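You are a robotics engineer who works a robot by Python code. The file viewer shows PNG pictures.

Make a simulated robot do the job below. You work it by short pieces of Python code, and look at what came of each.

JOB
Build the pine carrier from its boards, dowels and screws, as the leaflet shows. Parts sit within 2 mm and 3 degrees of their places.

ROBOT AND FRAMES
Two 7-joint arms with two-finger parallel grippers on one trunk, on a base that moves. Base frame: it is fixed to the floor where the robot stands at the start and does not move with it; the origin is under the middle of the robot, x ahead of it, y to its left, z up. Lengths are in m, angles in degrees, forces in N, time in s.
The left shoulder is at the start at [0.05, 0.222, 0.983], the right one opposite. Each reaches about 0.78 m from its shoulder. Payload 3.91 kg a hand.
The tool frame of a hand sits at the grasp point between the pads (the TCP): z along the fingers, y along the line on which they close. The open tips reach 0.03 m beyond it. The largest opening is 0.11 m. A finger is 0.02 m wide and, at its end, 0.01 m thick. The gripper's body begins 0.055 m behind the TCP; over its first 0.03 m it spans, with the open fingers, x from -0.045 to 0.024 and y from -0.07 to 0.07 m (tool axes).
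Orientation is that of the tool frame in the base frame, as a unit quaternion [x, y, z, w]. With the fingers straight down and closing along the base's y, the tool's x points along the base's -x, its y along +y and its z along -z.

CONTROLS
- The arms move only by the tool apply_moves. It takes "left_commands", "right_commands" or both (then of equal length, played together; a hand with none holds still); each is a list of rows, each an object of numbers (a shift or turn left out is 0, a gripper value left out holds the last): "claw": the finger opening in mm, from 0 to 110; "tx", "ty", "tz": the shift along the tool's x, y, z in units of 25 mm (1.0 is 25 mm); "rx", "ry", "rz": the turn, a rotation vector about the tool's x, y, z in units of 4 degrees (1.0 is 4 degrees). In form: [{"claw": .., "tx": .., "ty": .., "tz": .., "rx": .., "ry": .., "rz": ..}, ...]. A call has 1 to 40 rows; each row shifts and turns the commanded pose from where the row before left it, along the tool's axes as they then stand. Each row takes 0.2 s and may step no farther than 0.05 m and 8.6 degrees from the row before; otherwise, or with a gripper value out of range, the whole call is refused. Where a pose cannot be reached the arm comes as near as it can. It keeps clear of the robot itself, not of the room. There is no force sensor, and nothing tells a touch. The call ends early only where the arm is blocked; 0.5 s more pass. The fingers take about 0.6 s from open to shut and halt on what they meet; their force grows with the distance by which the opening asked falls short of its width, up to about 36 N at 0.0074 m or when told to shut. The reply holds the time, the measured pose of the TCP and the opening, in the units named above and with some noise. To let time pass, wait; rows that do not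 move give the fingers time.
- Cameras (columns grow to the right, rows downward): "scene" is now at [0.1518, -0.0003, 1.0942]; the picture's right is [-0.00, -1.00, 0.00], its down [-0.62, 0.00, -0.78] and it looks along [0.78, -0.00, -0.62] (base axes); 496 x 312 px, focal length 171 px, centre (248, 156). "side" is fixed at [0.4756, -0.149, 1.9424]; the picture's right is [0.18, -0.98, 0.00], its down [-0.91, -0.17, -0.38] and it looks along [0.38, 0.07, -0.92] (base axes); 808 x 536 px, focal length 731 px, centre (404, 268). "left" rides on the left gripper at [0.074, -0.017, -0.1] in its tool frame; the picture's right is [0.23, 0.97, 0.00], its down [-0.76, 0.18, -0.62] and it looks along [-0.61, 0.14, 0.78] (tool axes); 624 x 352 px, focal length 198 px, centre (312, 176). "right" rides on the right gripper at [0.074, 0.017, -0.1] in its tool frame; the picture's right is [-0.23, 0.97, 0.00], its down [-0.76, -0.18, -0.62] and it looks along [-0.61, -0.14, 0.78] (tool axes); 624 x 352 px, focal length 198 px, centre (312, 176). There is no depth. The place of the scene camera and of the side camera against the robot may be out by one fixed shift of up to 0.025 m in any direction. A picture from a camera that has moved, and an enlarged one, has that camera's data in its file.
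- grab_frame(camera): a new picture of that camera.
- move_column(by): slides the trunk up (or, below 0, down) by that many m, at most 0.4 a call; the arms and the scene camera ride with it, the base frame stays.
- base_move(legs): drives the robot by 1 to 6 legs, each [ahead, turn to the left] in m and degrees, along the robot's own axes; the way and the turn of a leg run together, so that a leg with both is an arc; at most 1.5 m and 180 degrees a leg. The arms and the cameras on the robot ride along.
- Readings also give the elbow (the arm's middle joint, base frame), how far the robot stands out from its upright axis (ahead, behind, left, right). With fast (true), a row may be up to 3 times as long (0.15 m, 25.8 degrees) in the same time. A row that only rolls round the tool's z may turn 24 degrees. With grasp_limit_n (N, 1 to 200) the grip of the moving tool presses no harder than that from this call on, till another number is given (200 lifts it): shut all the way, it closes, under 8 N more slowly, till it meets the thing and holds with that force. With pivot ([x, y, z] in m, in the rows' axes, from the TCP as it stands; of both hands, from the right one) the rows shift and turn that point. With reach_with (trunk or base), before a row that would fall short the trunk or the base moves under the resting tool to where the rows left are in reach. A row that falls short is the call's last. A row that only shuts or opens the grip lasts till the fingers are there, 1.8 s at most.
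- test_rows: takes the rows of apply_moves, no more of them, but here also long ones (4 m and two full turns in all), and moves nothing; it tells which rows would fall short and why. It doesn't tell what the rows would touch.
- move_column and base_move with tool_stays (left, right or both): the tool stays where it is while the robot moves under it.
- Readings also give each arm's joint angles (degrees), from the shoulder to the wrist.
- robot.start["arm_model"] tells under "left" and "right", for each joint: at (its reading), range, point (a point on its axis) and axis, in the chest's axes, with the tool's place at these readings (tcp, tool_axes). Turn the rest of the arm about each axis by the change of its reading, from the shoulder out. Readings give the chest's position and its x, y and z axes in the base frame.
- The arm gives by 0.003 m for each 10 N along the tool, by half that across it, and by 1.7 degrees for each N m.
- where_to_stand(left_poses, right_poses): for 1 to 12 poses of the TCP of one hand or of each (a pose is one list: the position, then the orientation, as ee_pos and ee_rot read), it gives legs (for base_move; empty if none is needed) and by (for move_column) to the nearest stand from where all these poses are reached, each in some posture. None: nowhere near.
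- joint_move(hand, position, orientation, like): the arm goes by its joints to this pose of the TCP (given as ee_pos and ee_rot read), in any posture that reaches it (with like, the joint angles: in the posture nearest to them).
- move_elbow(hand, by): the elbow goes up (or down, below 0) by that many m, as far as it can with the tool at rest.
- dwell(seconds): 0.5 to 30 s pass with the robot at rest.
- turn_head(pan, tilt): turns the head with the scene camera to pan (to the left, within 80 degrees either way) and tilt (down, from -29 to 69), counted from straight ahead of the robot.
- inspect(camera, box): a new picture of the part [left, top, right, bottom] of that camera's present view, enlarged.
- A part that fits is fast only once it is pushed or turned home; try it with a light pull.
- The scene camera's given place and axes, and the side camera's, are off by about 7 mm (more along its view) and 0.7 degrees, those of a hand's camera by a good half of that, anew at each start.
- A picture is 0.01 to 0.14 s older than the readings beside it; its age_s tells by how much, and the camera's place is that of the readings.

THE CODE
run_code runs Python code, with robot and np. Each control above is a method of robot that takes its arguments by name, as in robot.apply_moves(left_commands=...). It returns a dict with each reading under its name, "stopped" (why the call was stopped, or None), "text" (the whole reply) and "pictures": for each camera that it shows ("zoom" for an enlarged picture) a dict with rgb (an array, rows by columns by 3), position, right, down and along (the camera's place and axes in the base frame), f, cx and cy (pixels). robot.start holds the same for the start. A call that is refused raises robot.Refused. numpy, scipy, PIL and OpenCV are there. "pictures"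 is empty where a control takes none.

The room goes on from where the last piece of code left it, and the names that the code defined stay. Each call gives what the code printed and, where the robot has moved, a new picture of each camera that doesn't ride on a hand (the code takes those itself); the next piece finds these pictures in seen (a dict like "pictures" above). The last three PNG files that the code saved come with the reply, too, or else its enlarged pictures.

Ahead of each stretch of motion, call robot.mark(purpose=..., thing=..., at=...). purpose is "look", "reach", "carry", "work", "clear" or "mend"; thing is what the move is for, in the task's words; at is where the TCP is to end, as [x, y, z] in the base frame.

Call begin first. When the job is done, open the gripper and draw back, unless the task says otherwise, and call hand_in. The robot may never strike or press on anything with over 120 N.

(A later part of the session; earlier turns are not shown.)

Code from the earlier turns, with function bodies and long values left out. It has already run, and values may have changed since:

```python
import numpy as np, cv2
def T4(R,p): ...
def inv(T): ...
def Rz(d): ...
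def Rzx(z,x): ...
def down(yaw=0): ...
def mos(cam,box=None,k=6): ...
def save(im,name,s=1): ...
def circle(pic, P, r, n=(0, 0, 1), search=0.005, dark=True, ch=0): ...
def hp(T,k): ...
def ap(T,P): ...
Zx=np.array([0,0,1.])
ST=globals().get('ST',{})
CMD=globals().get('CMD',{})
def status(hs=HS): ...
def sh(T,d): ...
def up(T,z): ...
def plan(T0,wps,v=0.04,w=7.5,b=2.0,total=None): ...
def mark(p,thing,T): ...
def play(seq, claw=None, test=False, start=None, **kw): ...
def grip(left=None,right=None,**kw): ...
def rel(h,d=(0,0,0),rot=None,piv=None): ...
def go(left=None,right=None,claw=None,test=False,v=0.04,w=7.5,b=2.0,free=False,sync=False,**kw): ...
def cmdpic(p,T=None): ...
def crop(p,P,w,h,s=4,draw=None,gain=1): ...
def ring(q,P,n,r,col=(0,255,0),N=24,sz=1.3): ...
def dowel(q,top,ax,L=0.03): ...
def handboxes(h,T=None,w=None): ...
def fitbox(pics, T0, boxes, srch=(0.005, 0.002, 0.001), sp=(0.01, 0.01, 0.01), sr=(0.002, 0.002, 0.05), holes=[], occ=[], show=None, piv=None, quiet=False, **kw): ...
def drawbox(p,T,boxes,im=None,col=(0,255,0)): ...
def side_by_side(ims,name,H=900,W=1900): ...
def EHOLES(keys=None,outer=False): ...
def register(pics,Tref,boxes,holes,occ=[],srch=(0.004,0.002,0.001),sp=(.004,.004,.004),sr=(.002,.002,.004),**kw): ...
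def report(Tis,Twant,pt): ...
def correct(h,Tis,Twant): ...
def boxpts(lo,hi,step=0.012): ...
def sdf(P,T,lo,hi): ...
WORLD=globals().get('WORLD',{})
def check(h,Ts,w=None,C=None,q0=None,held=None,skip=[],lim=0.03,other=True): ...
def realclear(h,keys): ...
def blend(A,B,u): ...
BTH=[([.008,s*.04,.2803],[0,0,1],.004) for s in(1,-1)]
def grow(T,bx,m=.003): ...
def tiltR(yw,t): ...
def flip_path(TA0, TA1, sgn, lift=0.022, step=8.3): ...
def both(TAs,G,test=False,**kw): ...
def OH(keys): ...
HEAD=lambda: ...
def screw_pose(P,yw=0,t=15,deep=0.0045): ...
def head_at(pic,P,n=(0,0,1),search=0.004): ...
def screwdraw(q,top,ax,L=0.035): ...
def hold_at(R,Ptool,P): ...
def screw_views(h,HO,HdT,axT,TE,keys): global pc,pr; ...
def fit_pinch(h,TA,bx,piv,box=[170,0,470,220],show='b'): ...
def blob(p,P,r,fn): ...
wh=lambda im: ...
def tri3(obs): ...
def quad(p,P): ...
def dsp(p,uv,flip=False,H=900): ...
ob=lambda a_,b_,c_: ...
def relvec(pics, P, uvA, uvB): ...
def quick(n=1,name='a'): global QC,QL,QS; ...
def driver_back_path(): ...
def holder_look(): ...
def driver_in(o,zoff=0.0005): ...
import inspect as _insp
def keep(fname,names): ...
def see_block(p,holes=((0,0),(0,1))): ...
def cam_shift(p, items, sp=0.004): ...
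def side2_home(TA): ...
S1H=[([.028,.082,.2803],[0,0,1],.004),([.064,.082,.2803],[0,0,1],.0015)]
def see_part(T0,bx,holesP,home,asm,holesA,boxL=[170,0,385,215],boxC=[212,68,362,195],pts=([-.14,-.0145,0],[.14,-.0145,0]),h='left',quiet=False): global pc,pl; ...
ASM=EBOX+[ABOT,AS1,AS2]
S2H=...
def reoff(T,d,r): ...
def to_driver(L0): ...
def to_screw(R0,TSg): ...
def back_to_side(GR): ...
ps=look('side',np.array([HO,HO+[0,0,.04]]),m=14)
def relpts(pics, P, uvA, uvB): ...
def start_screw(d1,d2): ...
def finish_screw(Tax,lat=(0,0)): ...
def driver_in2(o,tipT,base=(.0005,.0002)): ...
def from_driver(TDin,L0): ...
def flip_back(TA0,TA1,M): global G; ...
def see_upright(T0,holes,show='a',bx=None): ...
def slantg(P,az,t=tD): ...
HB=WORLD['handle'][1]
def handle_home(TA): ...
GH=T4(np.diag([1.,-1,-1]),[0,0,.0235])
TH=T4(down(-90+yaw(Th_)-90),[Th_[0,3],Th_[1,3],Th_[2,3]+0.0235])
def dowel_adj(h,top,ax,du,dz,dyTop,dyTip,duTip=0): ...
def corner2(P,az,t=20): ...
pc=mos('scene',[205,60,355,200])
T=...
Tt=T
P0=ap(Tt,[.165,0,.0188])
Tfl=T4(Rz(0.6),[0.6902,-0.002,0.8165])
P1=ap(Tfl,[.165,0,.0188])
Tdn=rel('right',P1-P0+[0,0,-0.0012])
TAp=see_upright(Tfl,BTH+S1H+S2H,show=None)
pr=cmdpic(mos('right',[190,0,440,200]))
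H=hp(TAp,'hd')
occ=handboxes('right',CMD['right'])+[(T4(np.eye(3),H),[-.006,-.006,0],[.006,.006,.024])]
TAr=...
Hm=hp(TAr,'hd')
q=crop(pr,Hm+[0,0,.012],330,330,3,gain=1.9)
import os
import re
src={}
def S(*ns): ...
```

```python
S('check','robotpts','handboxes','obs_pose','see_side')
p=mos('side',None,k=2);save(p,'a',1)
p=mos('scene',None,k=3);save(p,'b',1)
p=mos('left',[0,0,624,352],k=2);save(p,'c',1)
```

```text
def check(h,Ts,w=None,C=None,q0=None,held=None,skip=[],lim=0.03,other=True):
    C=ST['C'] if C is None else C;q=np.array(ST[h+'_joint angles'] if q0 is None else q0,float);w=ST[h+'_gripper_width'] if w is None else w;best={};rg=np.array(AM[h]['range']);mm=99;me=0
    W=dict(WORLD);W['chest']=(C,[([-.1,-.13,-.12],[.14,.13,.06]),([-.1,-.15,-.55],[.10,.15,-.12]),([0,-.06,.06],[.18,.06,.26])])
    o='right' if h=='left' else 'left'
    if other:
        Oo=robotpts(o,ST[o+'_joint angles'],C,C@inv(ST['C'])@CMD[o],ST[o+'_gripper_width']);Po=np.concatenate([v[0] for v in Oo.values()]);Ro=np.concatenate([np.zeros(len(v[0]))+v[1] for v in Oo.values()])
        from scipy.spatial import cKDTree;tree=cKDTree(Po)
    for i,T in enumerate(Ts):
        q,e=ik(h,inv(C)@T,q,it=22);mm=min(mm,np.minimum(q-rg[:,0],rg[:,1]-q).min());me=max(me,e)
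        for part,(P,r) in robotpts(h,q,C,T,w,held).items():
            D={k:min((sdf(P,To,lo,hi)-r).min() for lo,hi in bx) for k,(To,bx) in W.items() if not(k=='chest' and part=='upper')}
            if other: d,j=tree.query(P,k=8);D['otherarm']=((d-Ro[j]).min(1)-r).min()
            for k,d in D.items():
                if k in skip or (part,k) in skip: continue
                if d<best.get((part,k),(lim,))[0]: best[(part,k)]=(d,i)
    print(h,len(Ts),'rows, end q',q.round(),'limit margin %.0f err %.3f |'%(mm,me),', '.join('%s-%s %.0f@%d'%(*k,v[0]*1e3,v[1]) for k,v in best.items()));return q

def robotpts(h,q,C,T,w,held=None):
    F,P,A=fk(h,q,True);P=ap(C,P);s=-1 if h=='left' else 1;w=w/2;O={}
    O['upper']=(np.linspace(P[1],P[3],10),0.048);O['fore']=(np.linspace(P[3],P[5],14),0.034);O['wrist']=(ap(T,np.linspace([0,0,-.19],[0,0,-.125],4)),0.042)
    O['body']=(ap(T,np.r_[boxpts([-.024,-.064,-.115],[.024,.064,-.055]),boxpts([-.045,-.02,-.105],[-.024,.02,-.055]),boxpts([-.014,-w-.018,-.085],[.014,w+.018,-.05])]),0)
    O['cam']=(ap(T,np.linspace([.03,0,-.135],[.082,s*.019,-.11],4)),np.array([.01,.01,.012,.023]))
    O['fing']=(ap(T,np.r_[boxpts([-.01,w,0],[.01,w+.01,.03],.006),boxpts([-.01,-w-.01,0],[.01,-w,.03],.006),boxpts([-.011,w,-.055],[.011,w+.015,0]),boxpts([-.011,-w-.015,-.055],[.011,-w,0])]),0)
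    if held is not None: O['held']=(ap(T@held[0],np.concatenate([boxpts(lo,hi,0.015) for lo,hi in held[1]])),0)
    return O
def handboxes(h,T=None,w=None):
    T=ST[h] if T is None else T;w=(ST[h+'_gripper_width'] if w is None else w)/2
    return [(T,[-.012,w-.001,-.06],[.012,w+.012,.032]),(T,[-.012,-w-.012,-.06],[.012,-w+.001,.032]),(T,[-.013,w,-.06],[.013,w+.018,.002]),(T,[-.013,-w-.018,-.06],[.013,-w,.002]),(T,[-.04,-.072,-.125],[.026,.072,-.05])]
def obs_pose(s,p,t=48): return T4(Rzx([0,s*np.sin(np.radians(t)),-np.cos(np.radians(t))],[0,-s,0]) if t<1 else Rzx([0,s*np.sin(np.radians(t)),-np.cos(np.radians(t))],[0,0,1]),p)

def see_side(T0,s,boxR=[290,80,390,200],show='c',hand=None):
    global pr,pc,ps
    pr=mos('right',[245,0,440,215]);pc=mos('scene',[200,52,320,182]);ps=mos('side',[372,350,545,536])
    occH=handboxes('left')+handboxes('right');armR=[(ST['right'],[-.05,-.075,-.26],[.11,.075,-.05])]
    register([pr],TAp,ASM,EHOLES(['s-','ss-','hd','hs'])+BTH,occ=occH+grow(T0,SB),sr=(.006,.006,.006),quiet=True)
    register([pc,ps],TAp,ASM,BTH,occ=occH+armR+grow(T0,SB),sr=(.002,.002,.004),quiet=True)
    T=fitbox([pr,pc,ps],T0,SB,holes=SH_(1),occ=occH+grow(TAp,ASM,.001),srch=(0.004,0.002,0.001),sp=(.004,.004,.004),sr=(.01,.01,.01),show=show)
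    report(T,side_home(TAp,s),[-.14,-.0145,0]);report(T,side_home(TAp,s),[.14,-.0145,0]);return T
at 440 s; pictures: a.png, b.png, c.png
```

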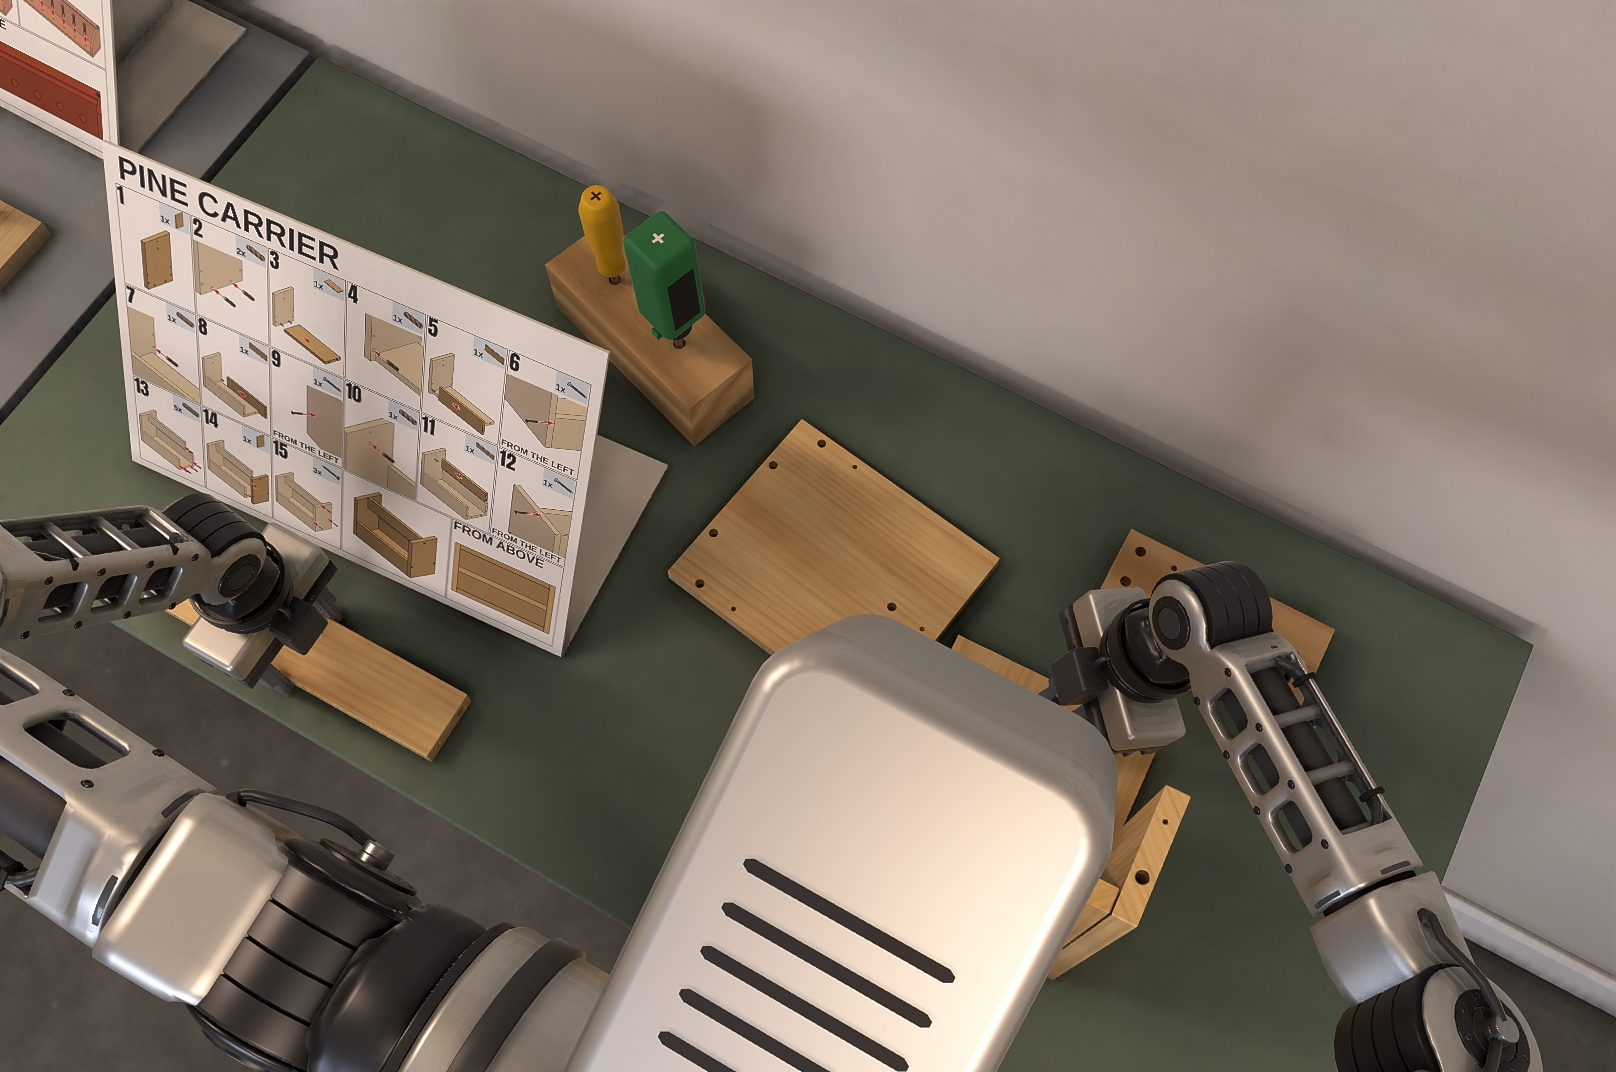

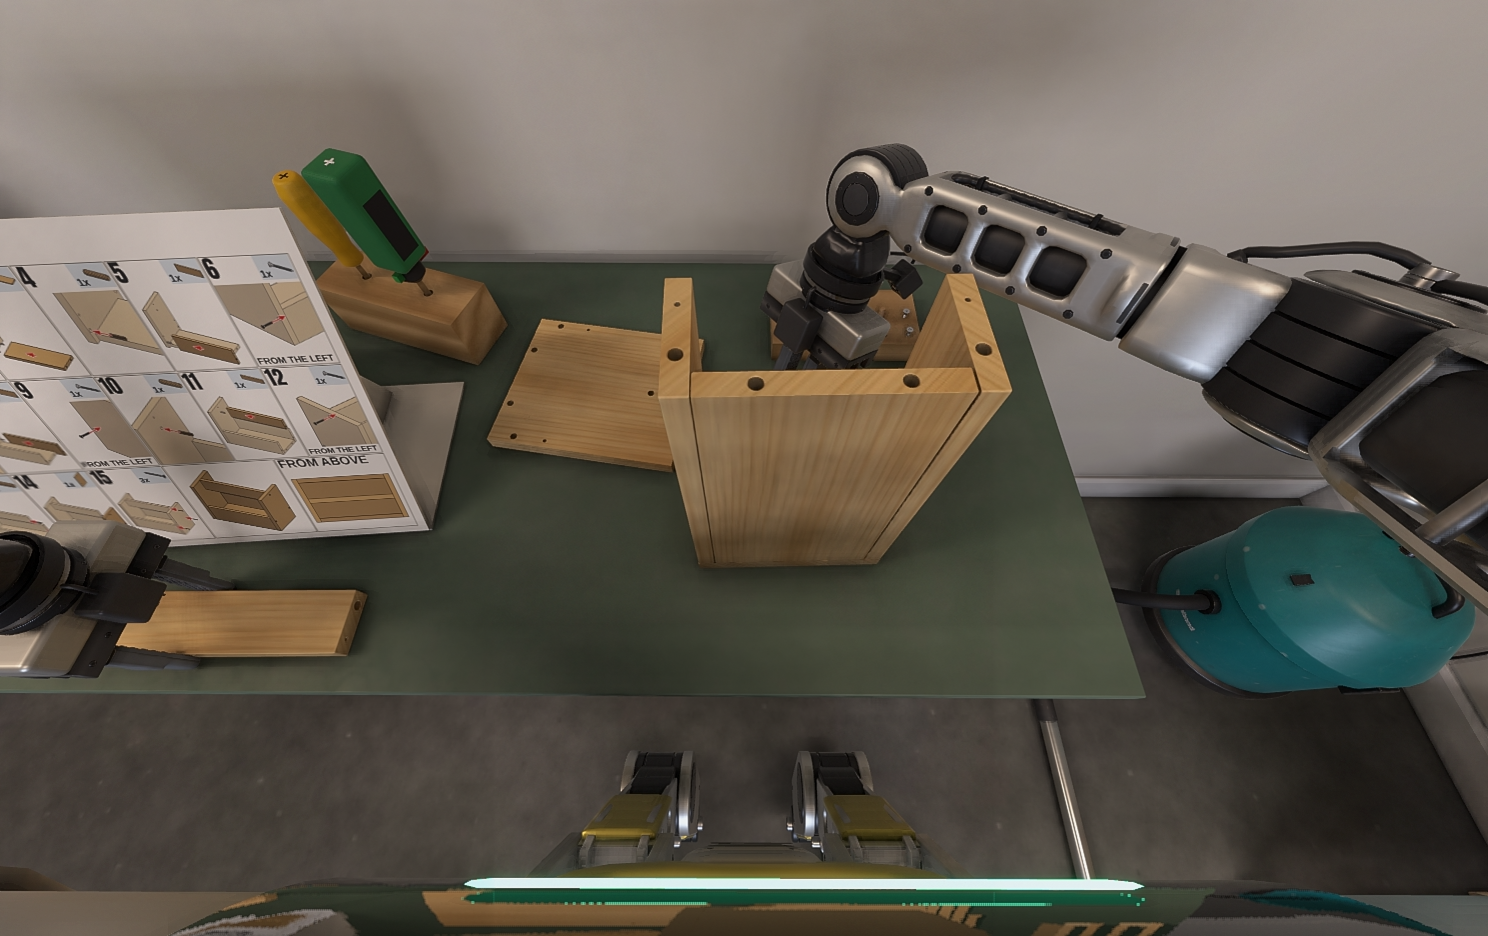

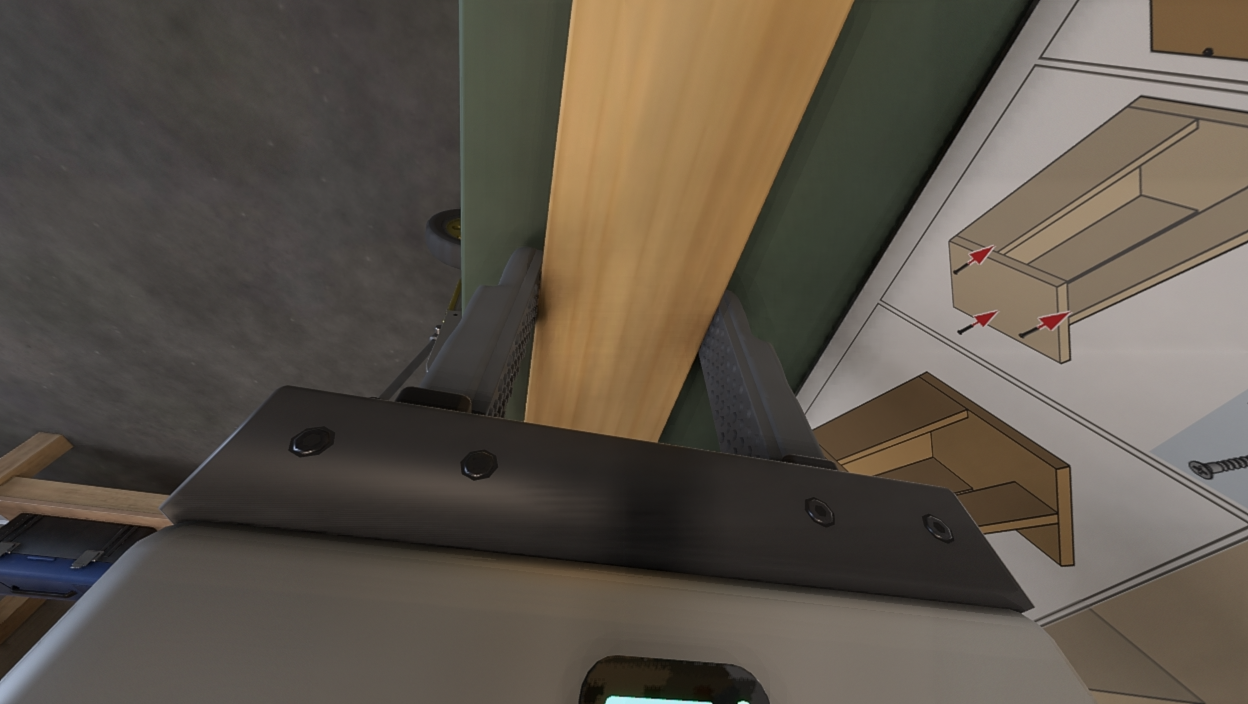

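```python
TfH=handle_home(TAp)@inv(GH);wH=up(TfH,0.028)
WORLD.pop('handle',None)
wpL=[(up(TH,.04),.02), T4(Rzx([0,-.1,-1],[-.5,.86,0]),[.61,.47,.96]), T4(Rzx([0,-.5,-.87],[-1,0,0]),[.635,.33,1.01]), T4(Rzx([0,-.8,-.6],[-.3,-.57,.76]),[.73,.25,1.05]), T4(Rzx([.05,-.87,-.5],[0,-.5,.87]),[.855,.18,1.05]), sh(wH,[0,.035,.008]), (wH,.016)]
sL=plan(CMD['left'],wpL,w=8.4)
Pd=ap(TAp,[.165,0,0]);print(Pd,wH[:3,3])
RobsH=T4(down(91.5),[Pd[0],-0.045,1.19])
wpR=[(rel('right',[0.006,-0.006,.04]),.02),T4(blend(CMD['right'],RobsH,.4)[:3,:3],[.89,-.04,1.06]),RobsH]
sR=plan(CMD['right'],wpR,w=8.4)
check('left',sL,held=(GH,HB),other=False,lim=0.04)
check('right',sR,other=False,lim=0.05,w=0.016)
print(len(sL),len(sR))
r=play({'left':sL,'right':sR},test=True)
realclear('right',['asm']);realclear('left',['leaflet'])
```

```text
[0.8546 0.0026 0.8165] [0.8699 0.0265 0.9845]
left 34 rows, end q [ 24.  13. -26.  79. 109. -67.  96.] limit margin 7 err 0.000 | fing-table 8@0, held-table 5@0, held-leaflet 32@17, held-asm 28@33, fore-leaflet 39@27, wrist-leaflet 31@27, body-asm 32@33
right 12 rows, end q [113.  26. -95.  90. 111. -95. -27.] limit margin 20 err 0.000 | fore-asm 39@0, body-asm 44@0, fing-asm 35@0
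34 12
34 rows: every row is in reach
swivel -111 {'asm': 37}
swivel 42 {'leaflet': 144}
at 440 s; pictures: scene, side
```

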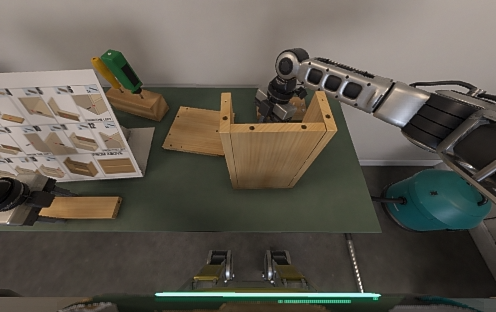

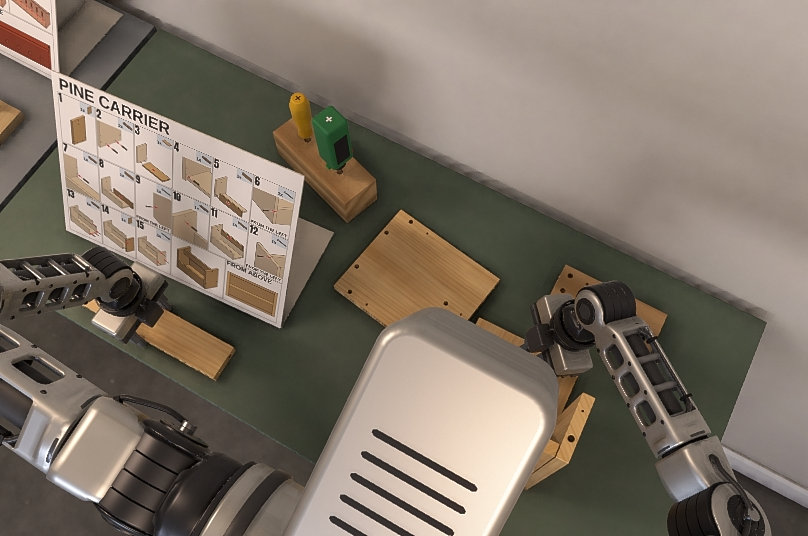

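```python
Rb=[(RobsH,[-.045,-.072,-.2],[.11,.072,-.05]),(RobsH,[-.012,-.02,-.06],[.012,.02,.03])]
Ph=boxpts(*HB[0],0.01)
print('handle to right hand mm',min(min(sdf(ap(T@GH,Ph),*b).min() for b in Rb) for T in sL[12:])*1e3)
mark('carry','handle',wH)
play({'left':sL,'right':sR},claw={'right':{6:0}});status()
realclear('right',['asm']);realclear('left',['leaflet','asm'])
pl=mos('left',[170,0,450,230]);pr=mos('right',[190,0,440,230]);side_by_side([pl,pr],'a')
```

```text
handle to right hand mm 44.35812341460924
left p=[0.8693 0.0269 0.9819] z=[ 0.029 -1.    -0.   ] x=[-0.002 -0.     1.   ] w=57.9 q=[ 27  18 -34  78 117 -61  92] | meas-cmd mm [-0.59  0.37 -2.6 ] deg [ 0.02 -0.1   0.1 ] elb [0.603 0.338 0.987]
right p=[ 0.8542 -0.0441  1.1904] z=[ 0.004 -0.004 -1.   ] x=[ 0.025 -1.     0.004] w=0.2 q=[ 104   25  -82   90  103 -104  -24] | meas-cmd mm [-0.34  0.92  0.41] deg [-0.24 -0.23 -0.07] elb [ 0.731 -0.293  1.31 ]
t 448.0 chest [0.41  0.038 1.237] yaw -0.1
swivel -90 {'asm': 201}
swivel 147 {'leaflet': 92, 'asm': 119}
at 448 s; pictures: scene, side, a.png
```

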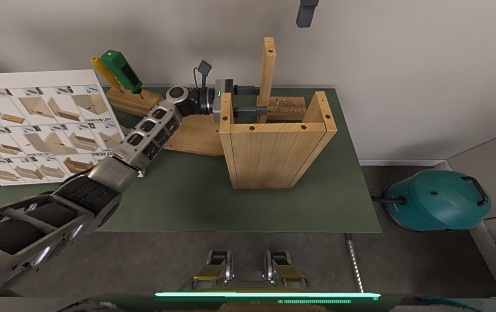

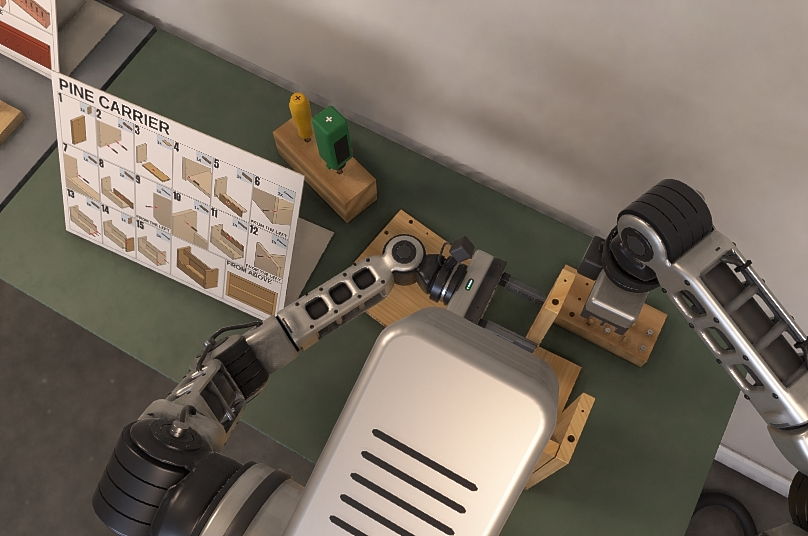

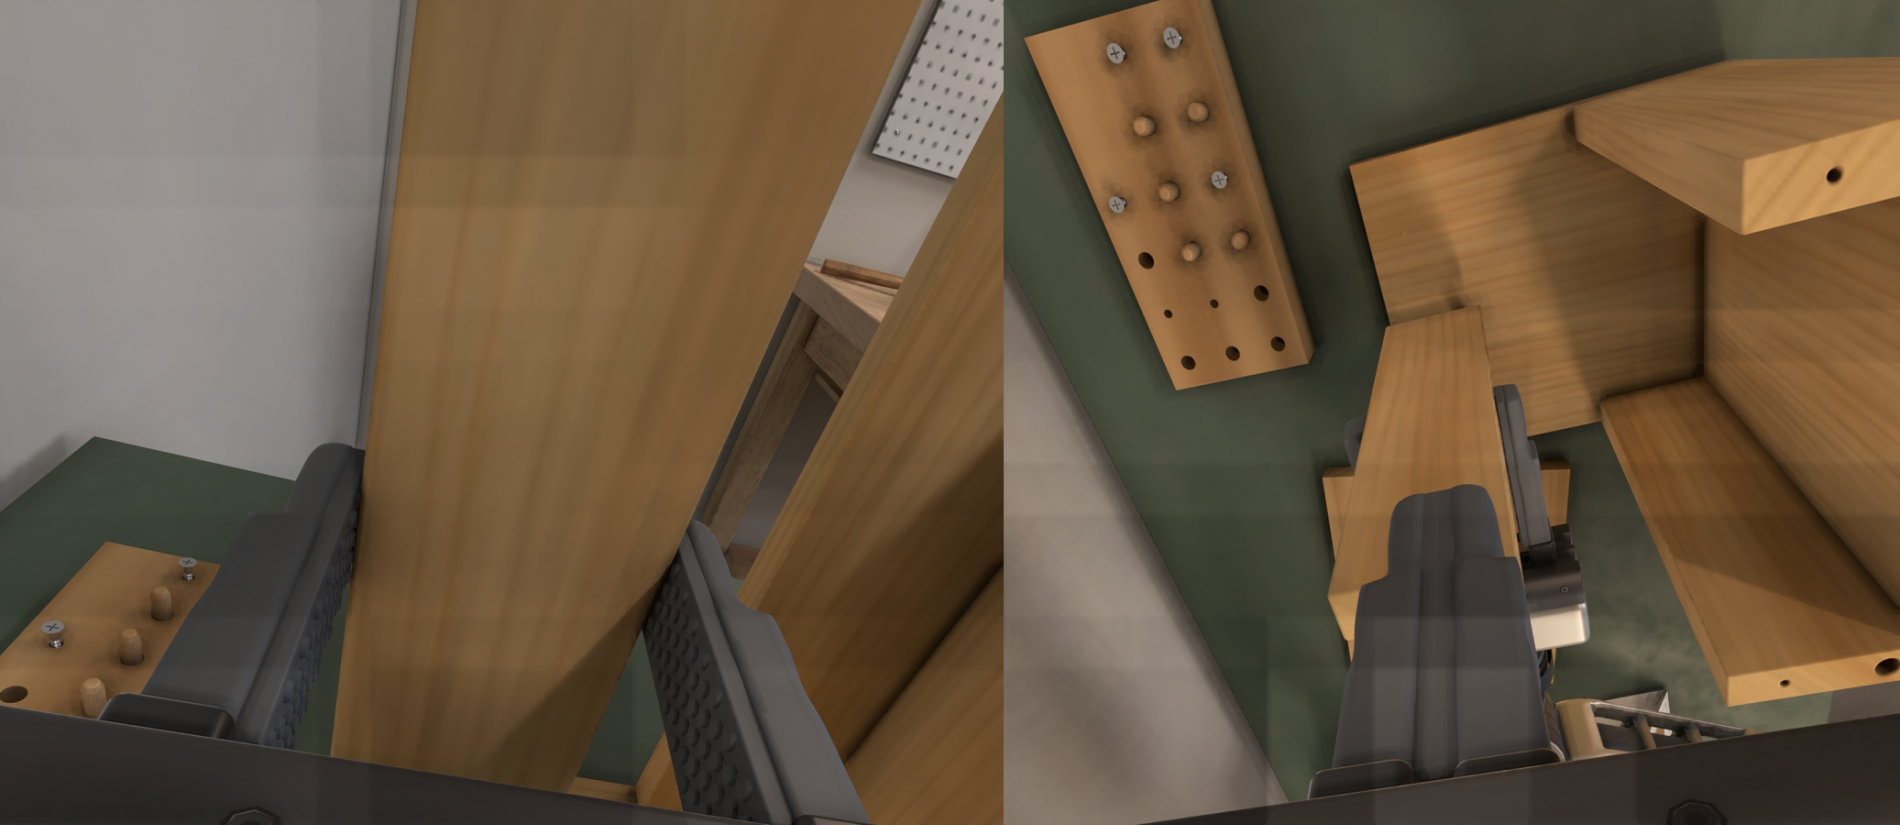

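```python
HH=[([.14,-.016,0],[1,0,0],.004),([.14,.015,0],[1,0,0],.0015)]
S2H=[([0.028,-0.082,0.2803],[0,0,1],0.004),([0.064,-0.082,0.2803],[0,0,1],0.0015)]
def see_handle(T0,show='c'):
    global pr,pc,ps
    pr=mos('right',[245,0,470,215]);pc=mos('scene',[205,25,345,195]);ps=mos('side',[500,250,610,500])
    occH=handboxes('left')+handboxes('right');armR=[(ST['right'],[-.05,-.075,-.26],[.11,.075,-.05])]
    register([pr],TAp,ASM,BTH+S1H+S2H,occ=occH+grow(T0,HB),sr=(.006,.006,.006),show='a')
    register([pc],TAp,ASM,BTH+S1H+S2H,occ=occH+armR+grow(T0,HB),sr=(.002,.002,.004))
    T=fitbox([pr,pc],T0,HB,holes=HH,occ=occH+grow(TAp,ASM,.001),srch=(0.005,0.002,0.001),sp=(.004,.004,.004),sr=(.01,.01,.01),show=show)
    report(T,handle_home(TAp),[-.14,-.016,0]);report(T,handle_home(TAp),[.14,-.016,0]);return T
THi=see_handle(ST['left']@GH)
Pd=ap(TAp,[.165,0,0]);im=drawbox(pr,THi,HB);im=drawbox(pr,TAp,[([.161,-.004,0],[.169,.004,.019])],im,col=(0,0,255))
u,v=pr.p(Pd).astype(int);side_by_side([pr.rgb[v-100:v+120,u-180:u+120],im[v-100:v+120,u-180:u+120]],'b',H=660)
```

```text
box p [ 0.6882 -0.0027  0.8154] shift mm [-1.44 -0.84 -1.15] rot [-0.06  0.03 -0.06] sd [0.07 0.05 0.11] [0.02 0.02 0.02] holes 1
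    0y-z-:-0.02(59) 0y-z+:-0.01(44) 0y+z+:0.24(19) 0x+z+:0.16(33) 0x-y-:-0.02(39) 0x+y-:0.23(59) 0x-z+:-0.26(6) 0x+z-:0.00(20) 0x+y+:0.03(135)
box p [ 0.6897 -0.0018  0.8155] shift mm [ 0.11  0.02 -1.01] rot [-0.02 -0.09 -0.06] sd [0.1  0.08 0.08] [0.02 0.02 0.03] holes 5
    0x-z-:0.38(51) 0x-z+:0.12(53) 0x-y-:-0.27(140) 0x-y+:-0.13(140) 0y-z+:0.20(30) 0y+z+:0.16(30) 0x+z+:0.11(28) 0y-z-:0.12(1) 0x+y-:0.42(15) 0x+y+:0.29(15)
box p [0.8702 0.0036 0.9803] shift mm [ 0.15  0.17 -1.61] rot [ 0.05 -0.13 -0.16] sd [0.05 0.06 0.1 ] [0.03 0.03 0.12] holes 1
    0y-z-:-0.04(44) 0y-z+:-0.37(24) 0y+z-:-0.09(46) 0x-z-:0.02(8) 0x-y-:-0.22(2) 1y-z-:-0.05(26) 1y-z+:0.01(17) 1y+z+:-0.12(36) 1x+z-:-0.25(9) 1x+z+:0.26(9) 1x+y-:-0.43(2) 1x+y+:-0.38(2)
off at point mm [ 0.15  0.72 23.72] rot deg [ 0.06 -0.23 -0.06]
off at point mm [-0.96  0.41 23.72] rot deg [ 0.06 -0.23 -0.06]
at 448 s; pictures: a.png, c.png, b.png
```

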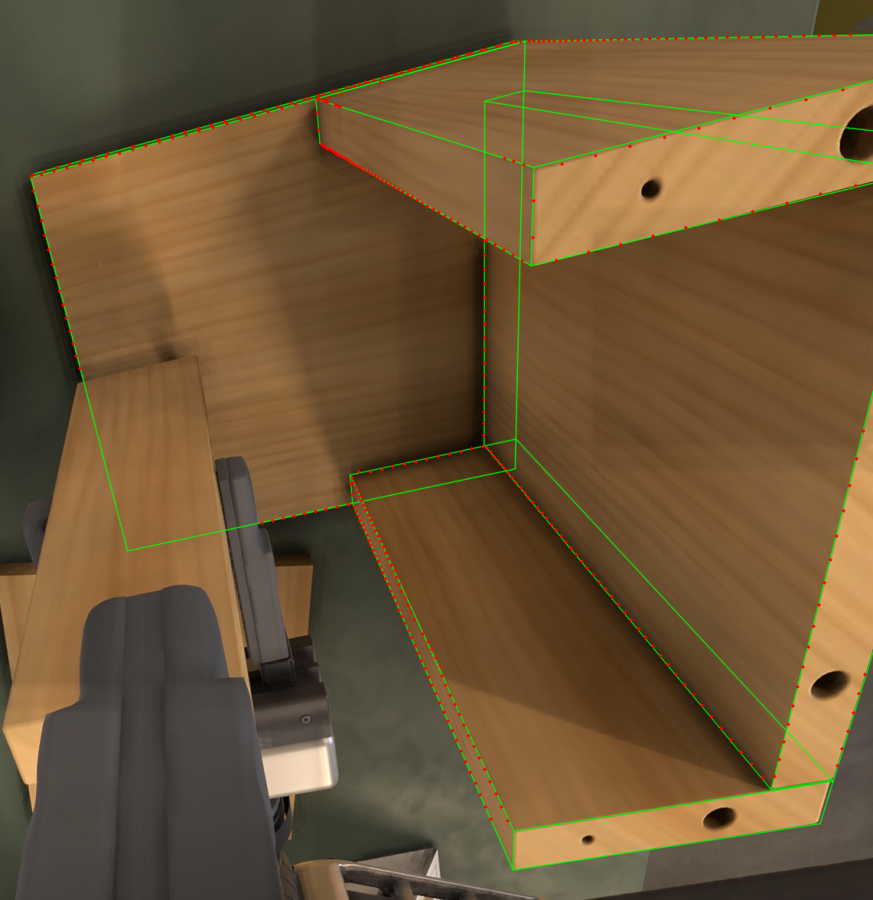

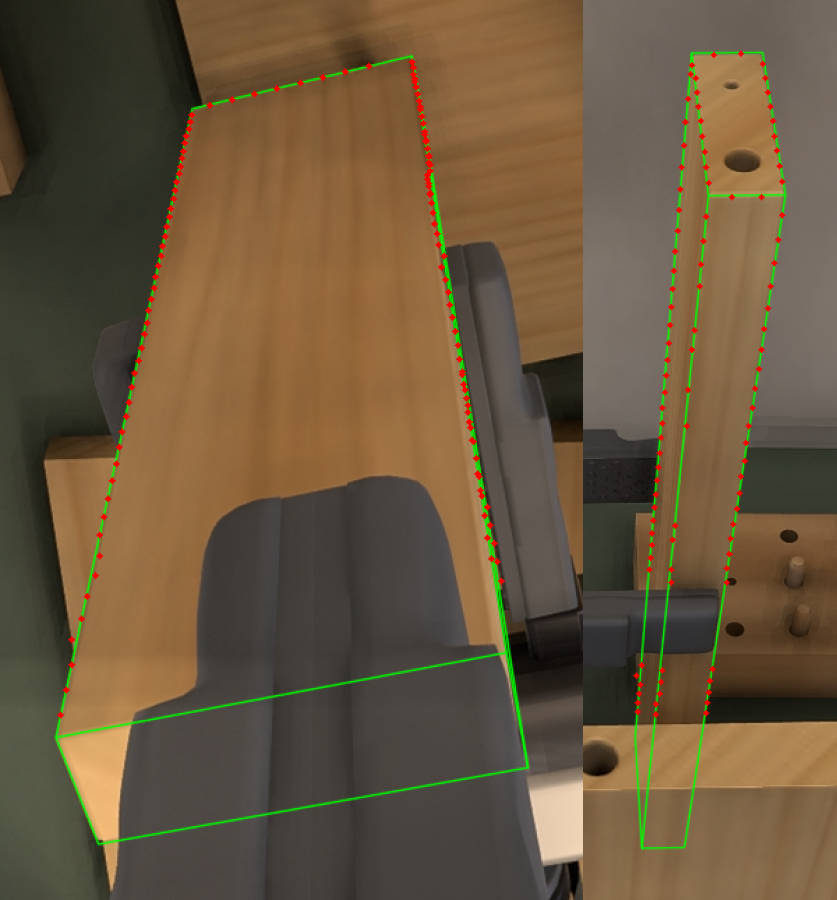

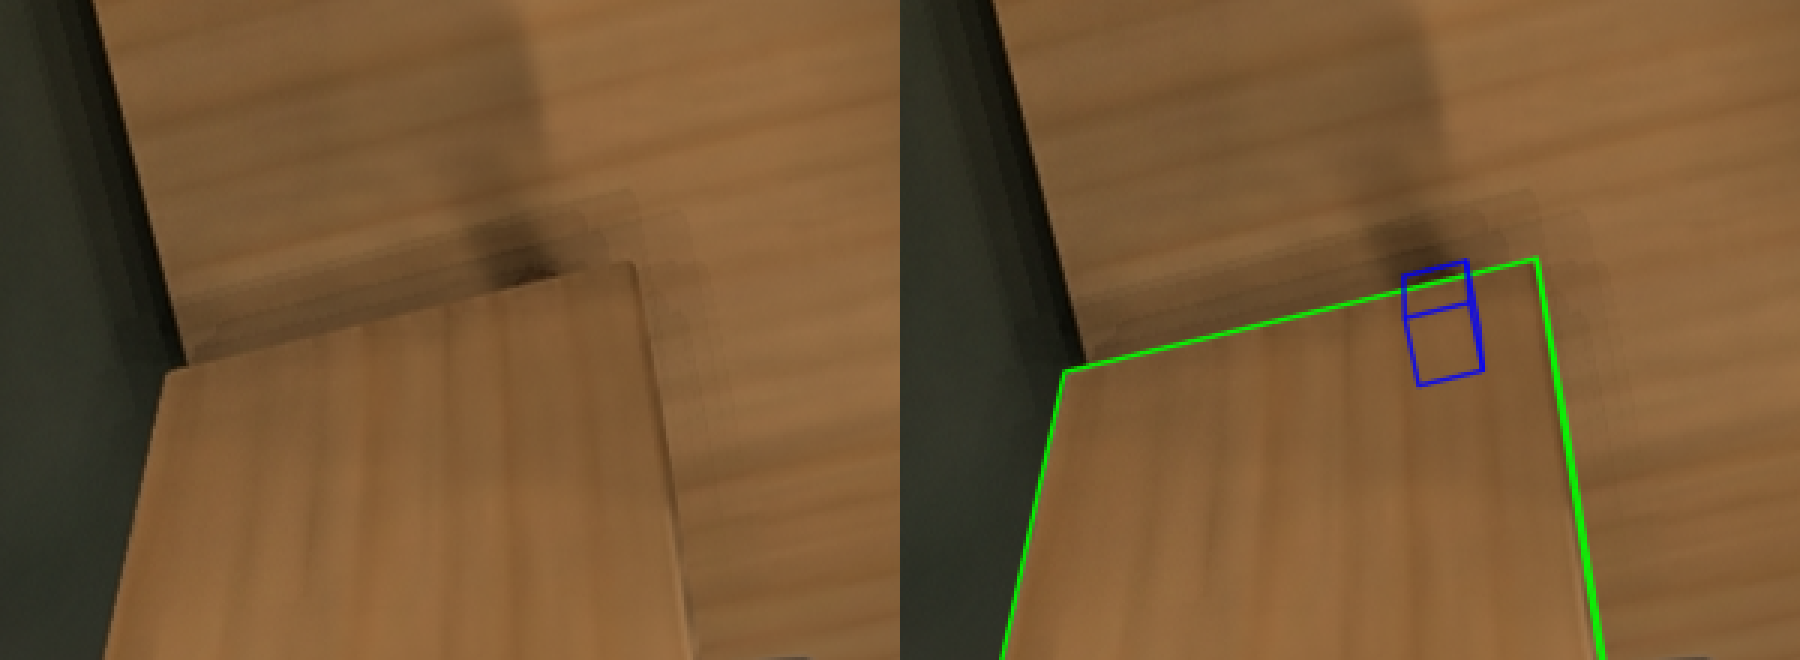

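```python
o=circle(pc,ap(THi,HH[0][0]),.004,n=Zx,search=.002);print('top hole in handle frame',(ap(inv(THi),o[0])*1e3).round(2),o[1])
HL=correct('left',THi,handle_home(TAp))   # command at which the handle is home
print((HL[:3,3]-TfH[:3,3])*1e3)
Ptop=ap(TAp,[.170,0,.2803])
RpH=T4(down(91.5),Ptop+[0,0,.03])
mark('work','handle',up(HL,.010))
go(left=[(up(HL,.0225),.002),(up(HL,.0200),.001),(up(HL,.009),.003)],right=[(up(RpH,.032),.012)],sync=True);status()
THi=see_handle(up(handle_home(TAp),.014))
```

```text
top hole in handle frame [140.   -15.95  -0.06] 0.004351590192348035
[ 0.3996 -0.5397  4.19  ]
left p=[0.8704 0.0263 0.9722] z=[ 0.029 -1.     0.006] x=[0.006 0.006 1.   ] w=57.9 q=[ 27  17 -34  76 118 -62  91] | meas-cmd mm [0.1  0.24 2.56] deg [-0.29  0.11  0.03] elb [0.602 0.335 0.983]
right p=[0.8578 0.0028 1.1591] z=[ 0.004 -0.004 -1.   ] x=[ 0.025 -1.     0.004] w=0.2 q=[102  18 -85  86 101 -99 -22] | meas-cmd mm [-1.78  0.02  0.33] deg [-0.22 -0.22 -0.1 ] elb [ 0.742 -0.256  1.298]
t 450.5 chest [0.409 0.038 1.236] yaw -0.1
box p [ 0.6888 -0.0034  0.8167] shift mm [-0.78 -1.55  0.16] rot [-0.02  0.15  0.26] sd [0.08 0.09 0.12] [0.03 0.03 0.05] holes 2
    0y-z+:1.00(25) 0y+z+:-0.09(7) 0x+z+:0.20(15) 0x+z-:0.17(26) 0x+y+:0.06(114) 0y-z-:0.32(12) 0x+y-:0.34(44)
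box p [ 0.6895 -0.0017  0.8157] shift mm [-0.12  0.09 -0.8 ] rot [-0.04 -0.1   0.06] sd [0.09 0.08 0.09] [0.02 0.02 0.03] holes 5
    0x-z-:0.36(53) 0x-z+:0.15(54) 0x-y-:-0.25(140) 0x-y+:-0.16(140) 0y-z+:0.16(30) 0y+z+:0.13(30) 0x+z+:0.10(28) 0y-z-:0.11(1) 0x+y-:0.28(14) 0x+y+:0.43(13)
box p [0.8707 0.0036 0.9708] shift mm [0.18 0.56 0.28] rot [-0.16  0.03 -0.63] sd [0.04 0.07 0.1 ] [0.04 0.02 0.11] holes 2
    0y-z-:0.02(46) 0y-z+:0.05(29) 0y+z-:-0.07(46) 0x-z-:0.88(9) 0x+z-:-0.36(9) 0x+z+:-0.22(3) 0x-y-:-0.02(2) 0x+y-:0.07(2) 0x+y+:-0.12(2) 1y-z-:-0.07(24) 1y-z+:0.01(21) 1y+z+:0.34(33) 1x+z-:-0.34(5) 1x+z+:0.15(9) 1x+y-:-0.27(2)
off at point mm [ 0.11  0.34 14.29] rot deg [-0.16  0.03 -0.63]
off at point mm [ 0.25  1.13 14.29] rot deg [-0.16  0.03 -0.63]
at 450 s; pictures: scene, side, a.png, c.png
```

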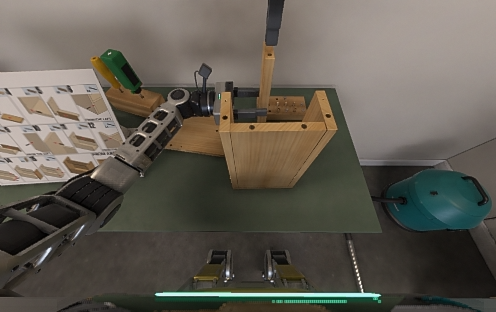

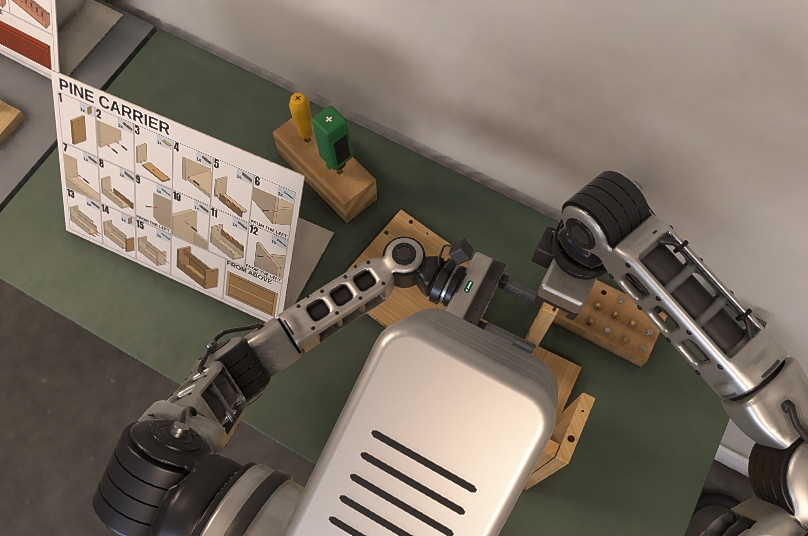

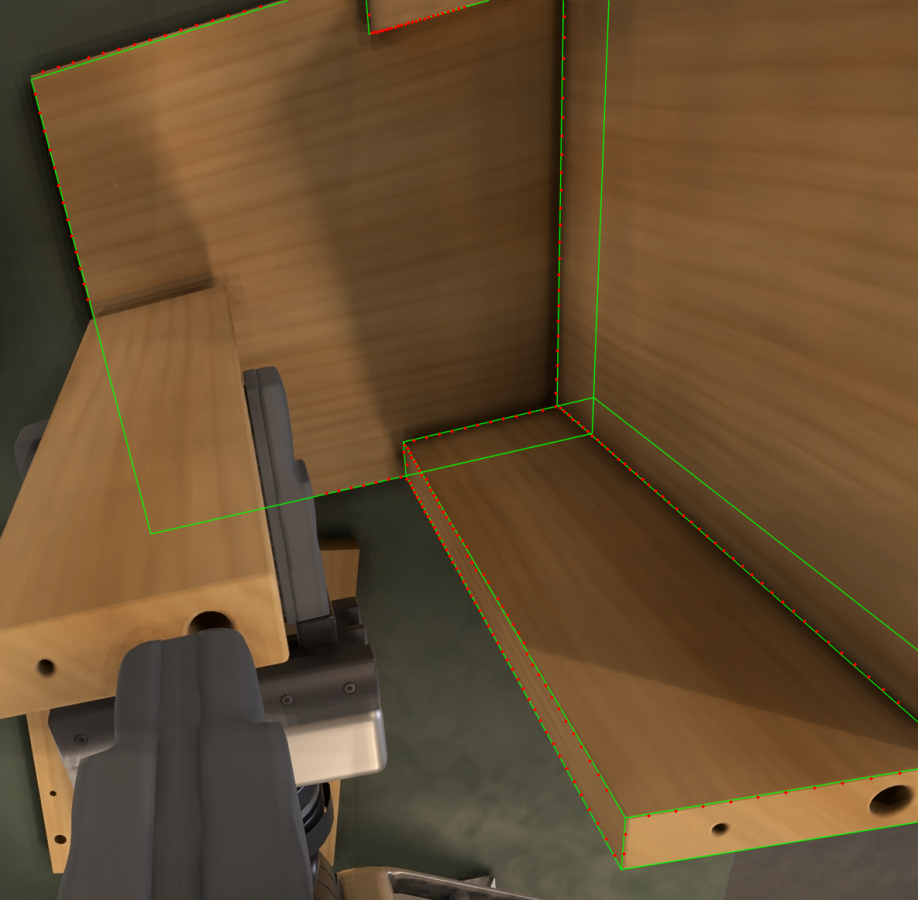

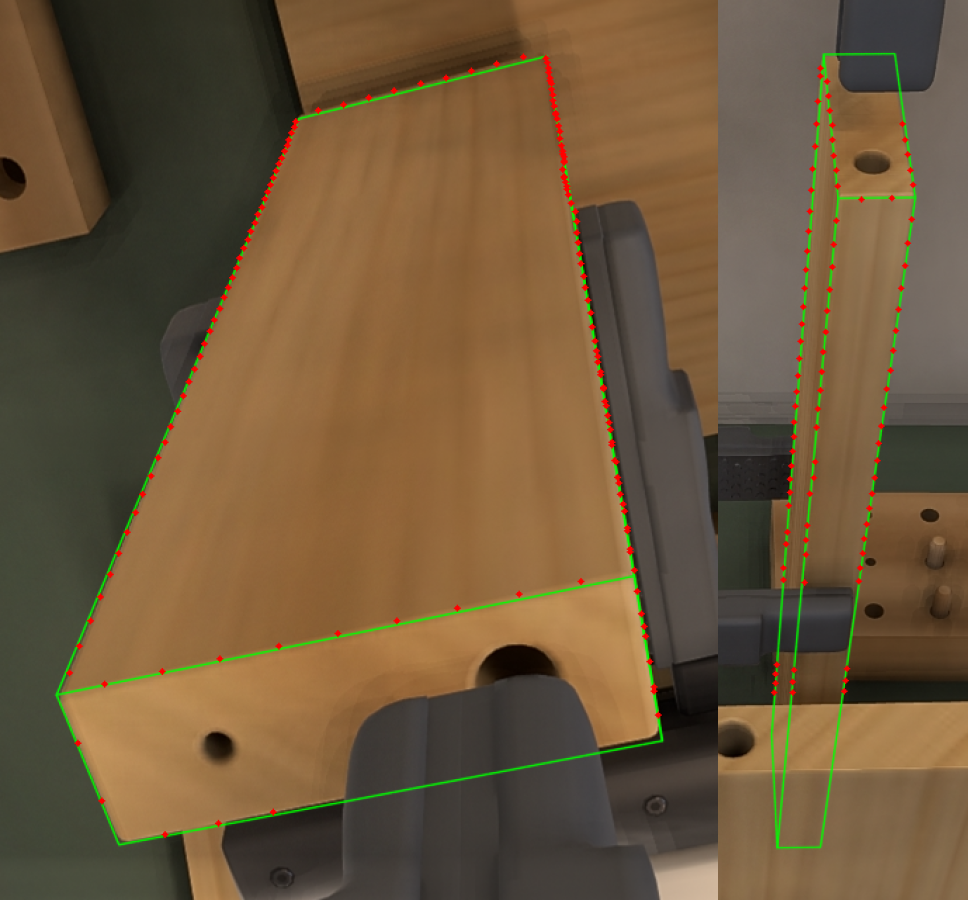

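```python
Pd=ap(TAp,[.165,0,0]);R_=Rz(0.45);HL2=T4(R_@HL[:3,:3],Pd+R_@(HL[:3,3]-Pd))
RpH=sh(RpH,[-.001,0,0])
mark('work','handle',up(RpH,-.019))
zr=[.026,.019,.015,.011,.006,.001,-.004,-.009,-.013,-.017,-.019,-.019]
zl=[.009,.009,.009,.008,.007,.0055,.004,.0025,.001,0,-.001,-.001]
play({'left':[up(HL2,z) for z in zl],'right':[up(RpH,z) for z in zr]});status()
THi=see_handle(up(handle_home(TAp),.001))
```

```text
left p=[0.8703 0.0277 0.959 ] z=[ 0.039 -0.999  0.002] x=[0.001 0.002 1.   ] w=57.9 q=[ 26  16 -34  74 118 -62  88] | meas-cmd mm [ 0.14  1.59 -0.65] deg [-0.07 -0.19  0.2 ] elb [0.599 0.332 0.981]
right p=[0.8576 0.0024 1.1266] z=[ 0.01   0.001 -1.   ] x=[ 0.025 -1.    -0.   ] w=0.2 q=[ 99  18 -86  88  98 -96 -21] | meas-cmd mm [-0.98 -0.38 18.85] deg [ 0.04 -0.59 -0.05] elb [ 0.744 -0.261  1.278]
t 453.0 chest [0.406 0.037 1.235] yaw -0.1
box p [ 0.689  -0.0034  0.8166] shift mm [-0.61 -1.58  0.13] rot [-0.21 -0.    0.01] sd [0.07 0.1  0.25] [0.05 0.04 0.04] holes 0
    0y-z+:0.19(13) 0y+z+:-0.12(7) 0x+z+:-0.01(13) 0x+z-:-0.04(26) 0x+y+:0.12(99) 0y-z-:0.18(12) 0x+y-:0.25(43)
box p [ 0.6897 -0.0016  0.8156] shift mm [ 0.03  0.2  -0.91] rot [-0.03 -0.09 -0.02] sd [0.09 0.09 0.1 ] [0.02 0.02 0.04] holes 4
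    0x-z-:0.38(54) 0x-z+:0.11(53) 0x-y-:-0.20(140) 0x-y+:-0.15(140) 0y-z+:0.19(30) 0y+z+:0.19(30) 0x+z+:0.10(28) 0y-z-:0.01(1) 0x+y-:0.41(14) 0x+y+:0.30(13)
box p [0.8706 0.0042 0.956 ] shift mm [ 0.06  1.18 -1.53] rot [-0.15  0.03 -0.09] sd [0.04 0.07 0.15] [0.04 0.02 0.12] holes 1
    0y-z-:0.02(46) 0y-z+:0.03(30) 0y+z-:-0.08(46) 0x-z-:0.39(5) 0x+z-:-0.30(2) 0x+z+:-0.13(2) 0x+y-:0.06(1) 0x+y+:-0.05(2) 1y-z-:-0.04(21) 1y-z+:0.08(20) 1y+z+:0.11(30) 1x+z-:0.17(1) 1x+z+:0.41(5) 1x+y-:0.68(2)
off at point mm [-0.02  0.84 -0.52] rot deg [-0.15  0.03 -0.09]
off at point mm [ 0.13  1.58 -0.52] rot deg [-0.15  0.03 -0.09]
at 453 s; pictures: scene, side, a.png, c.png
```

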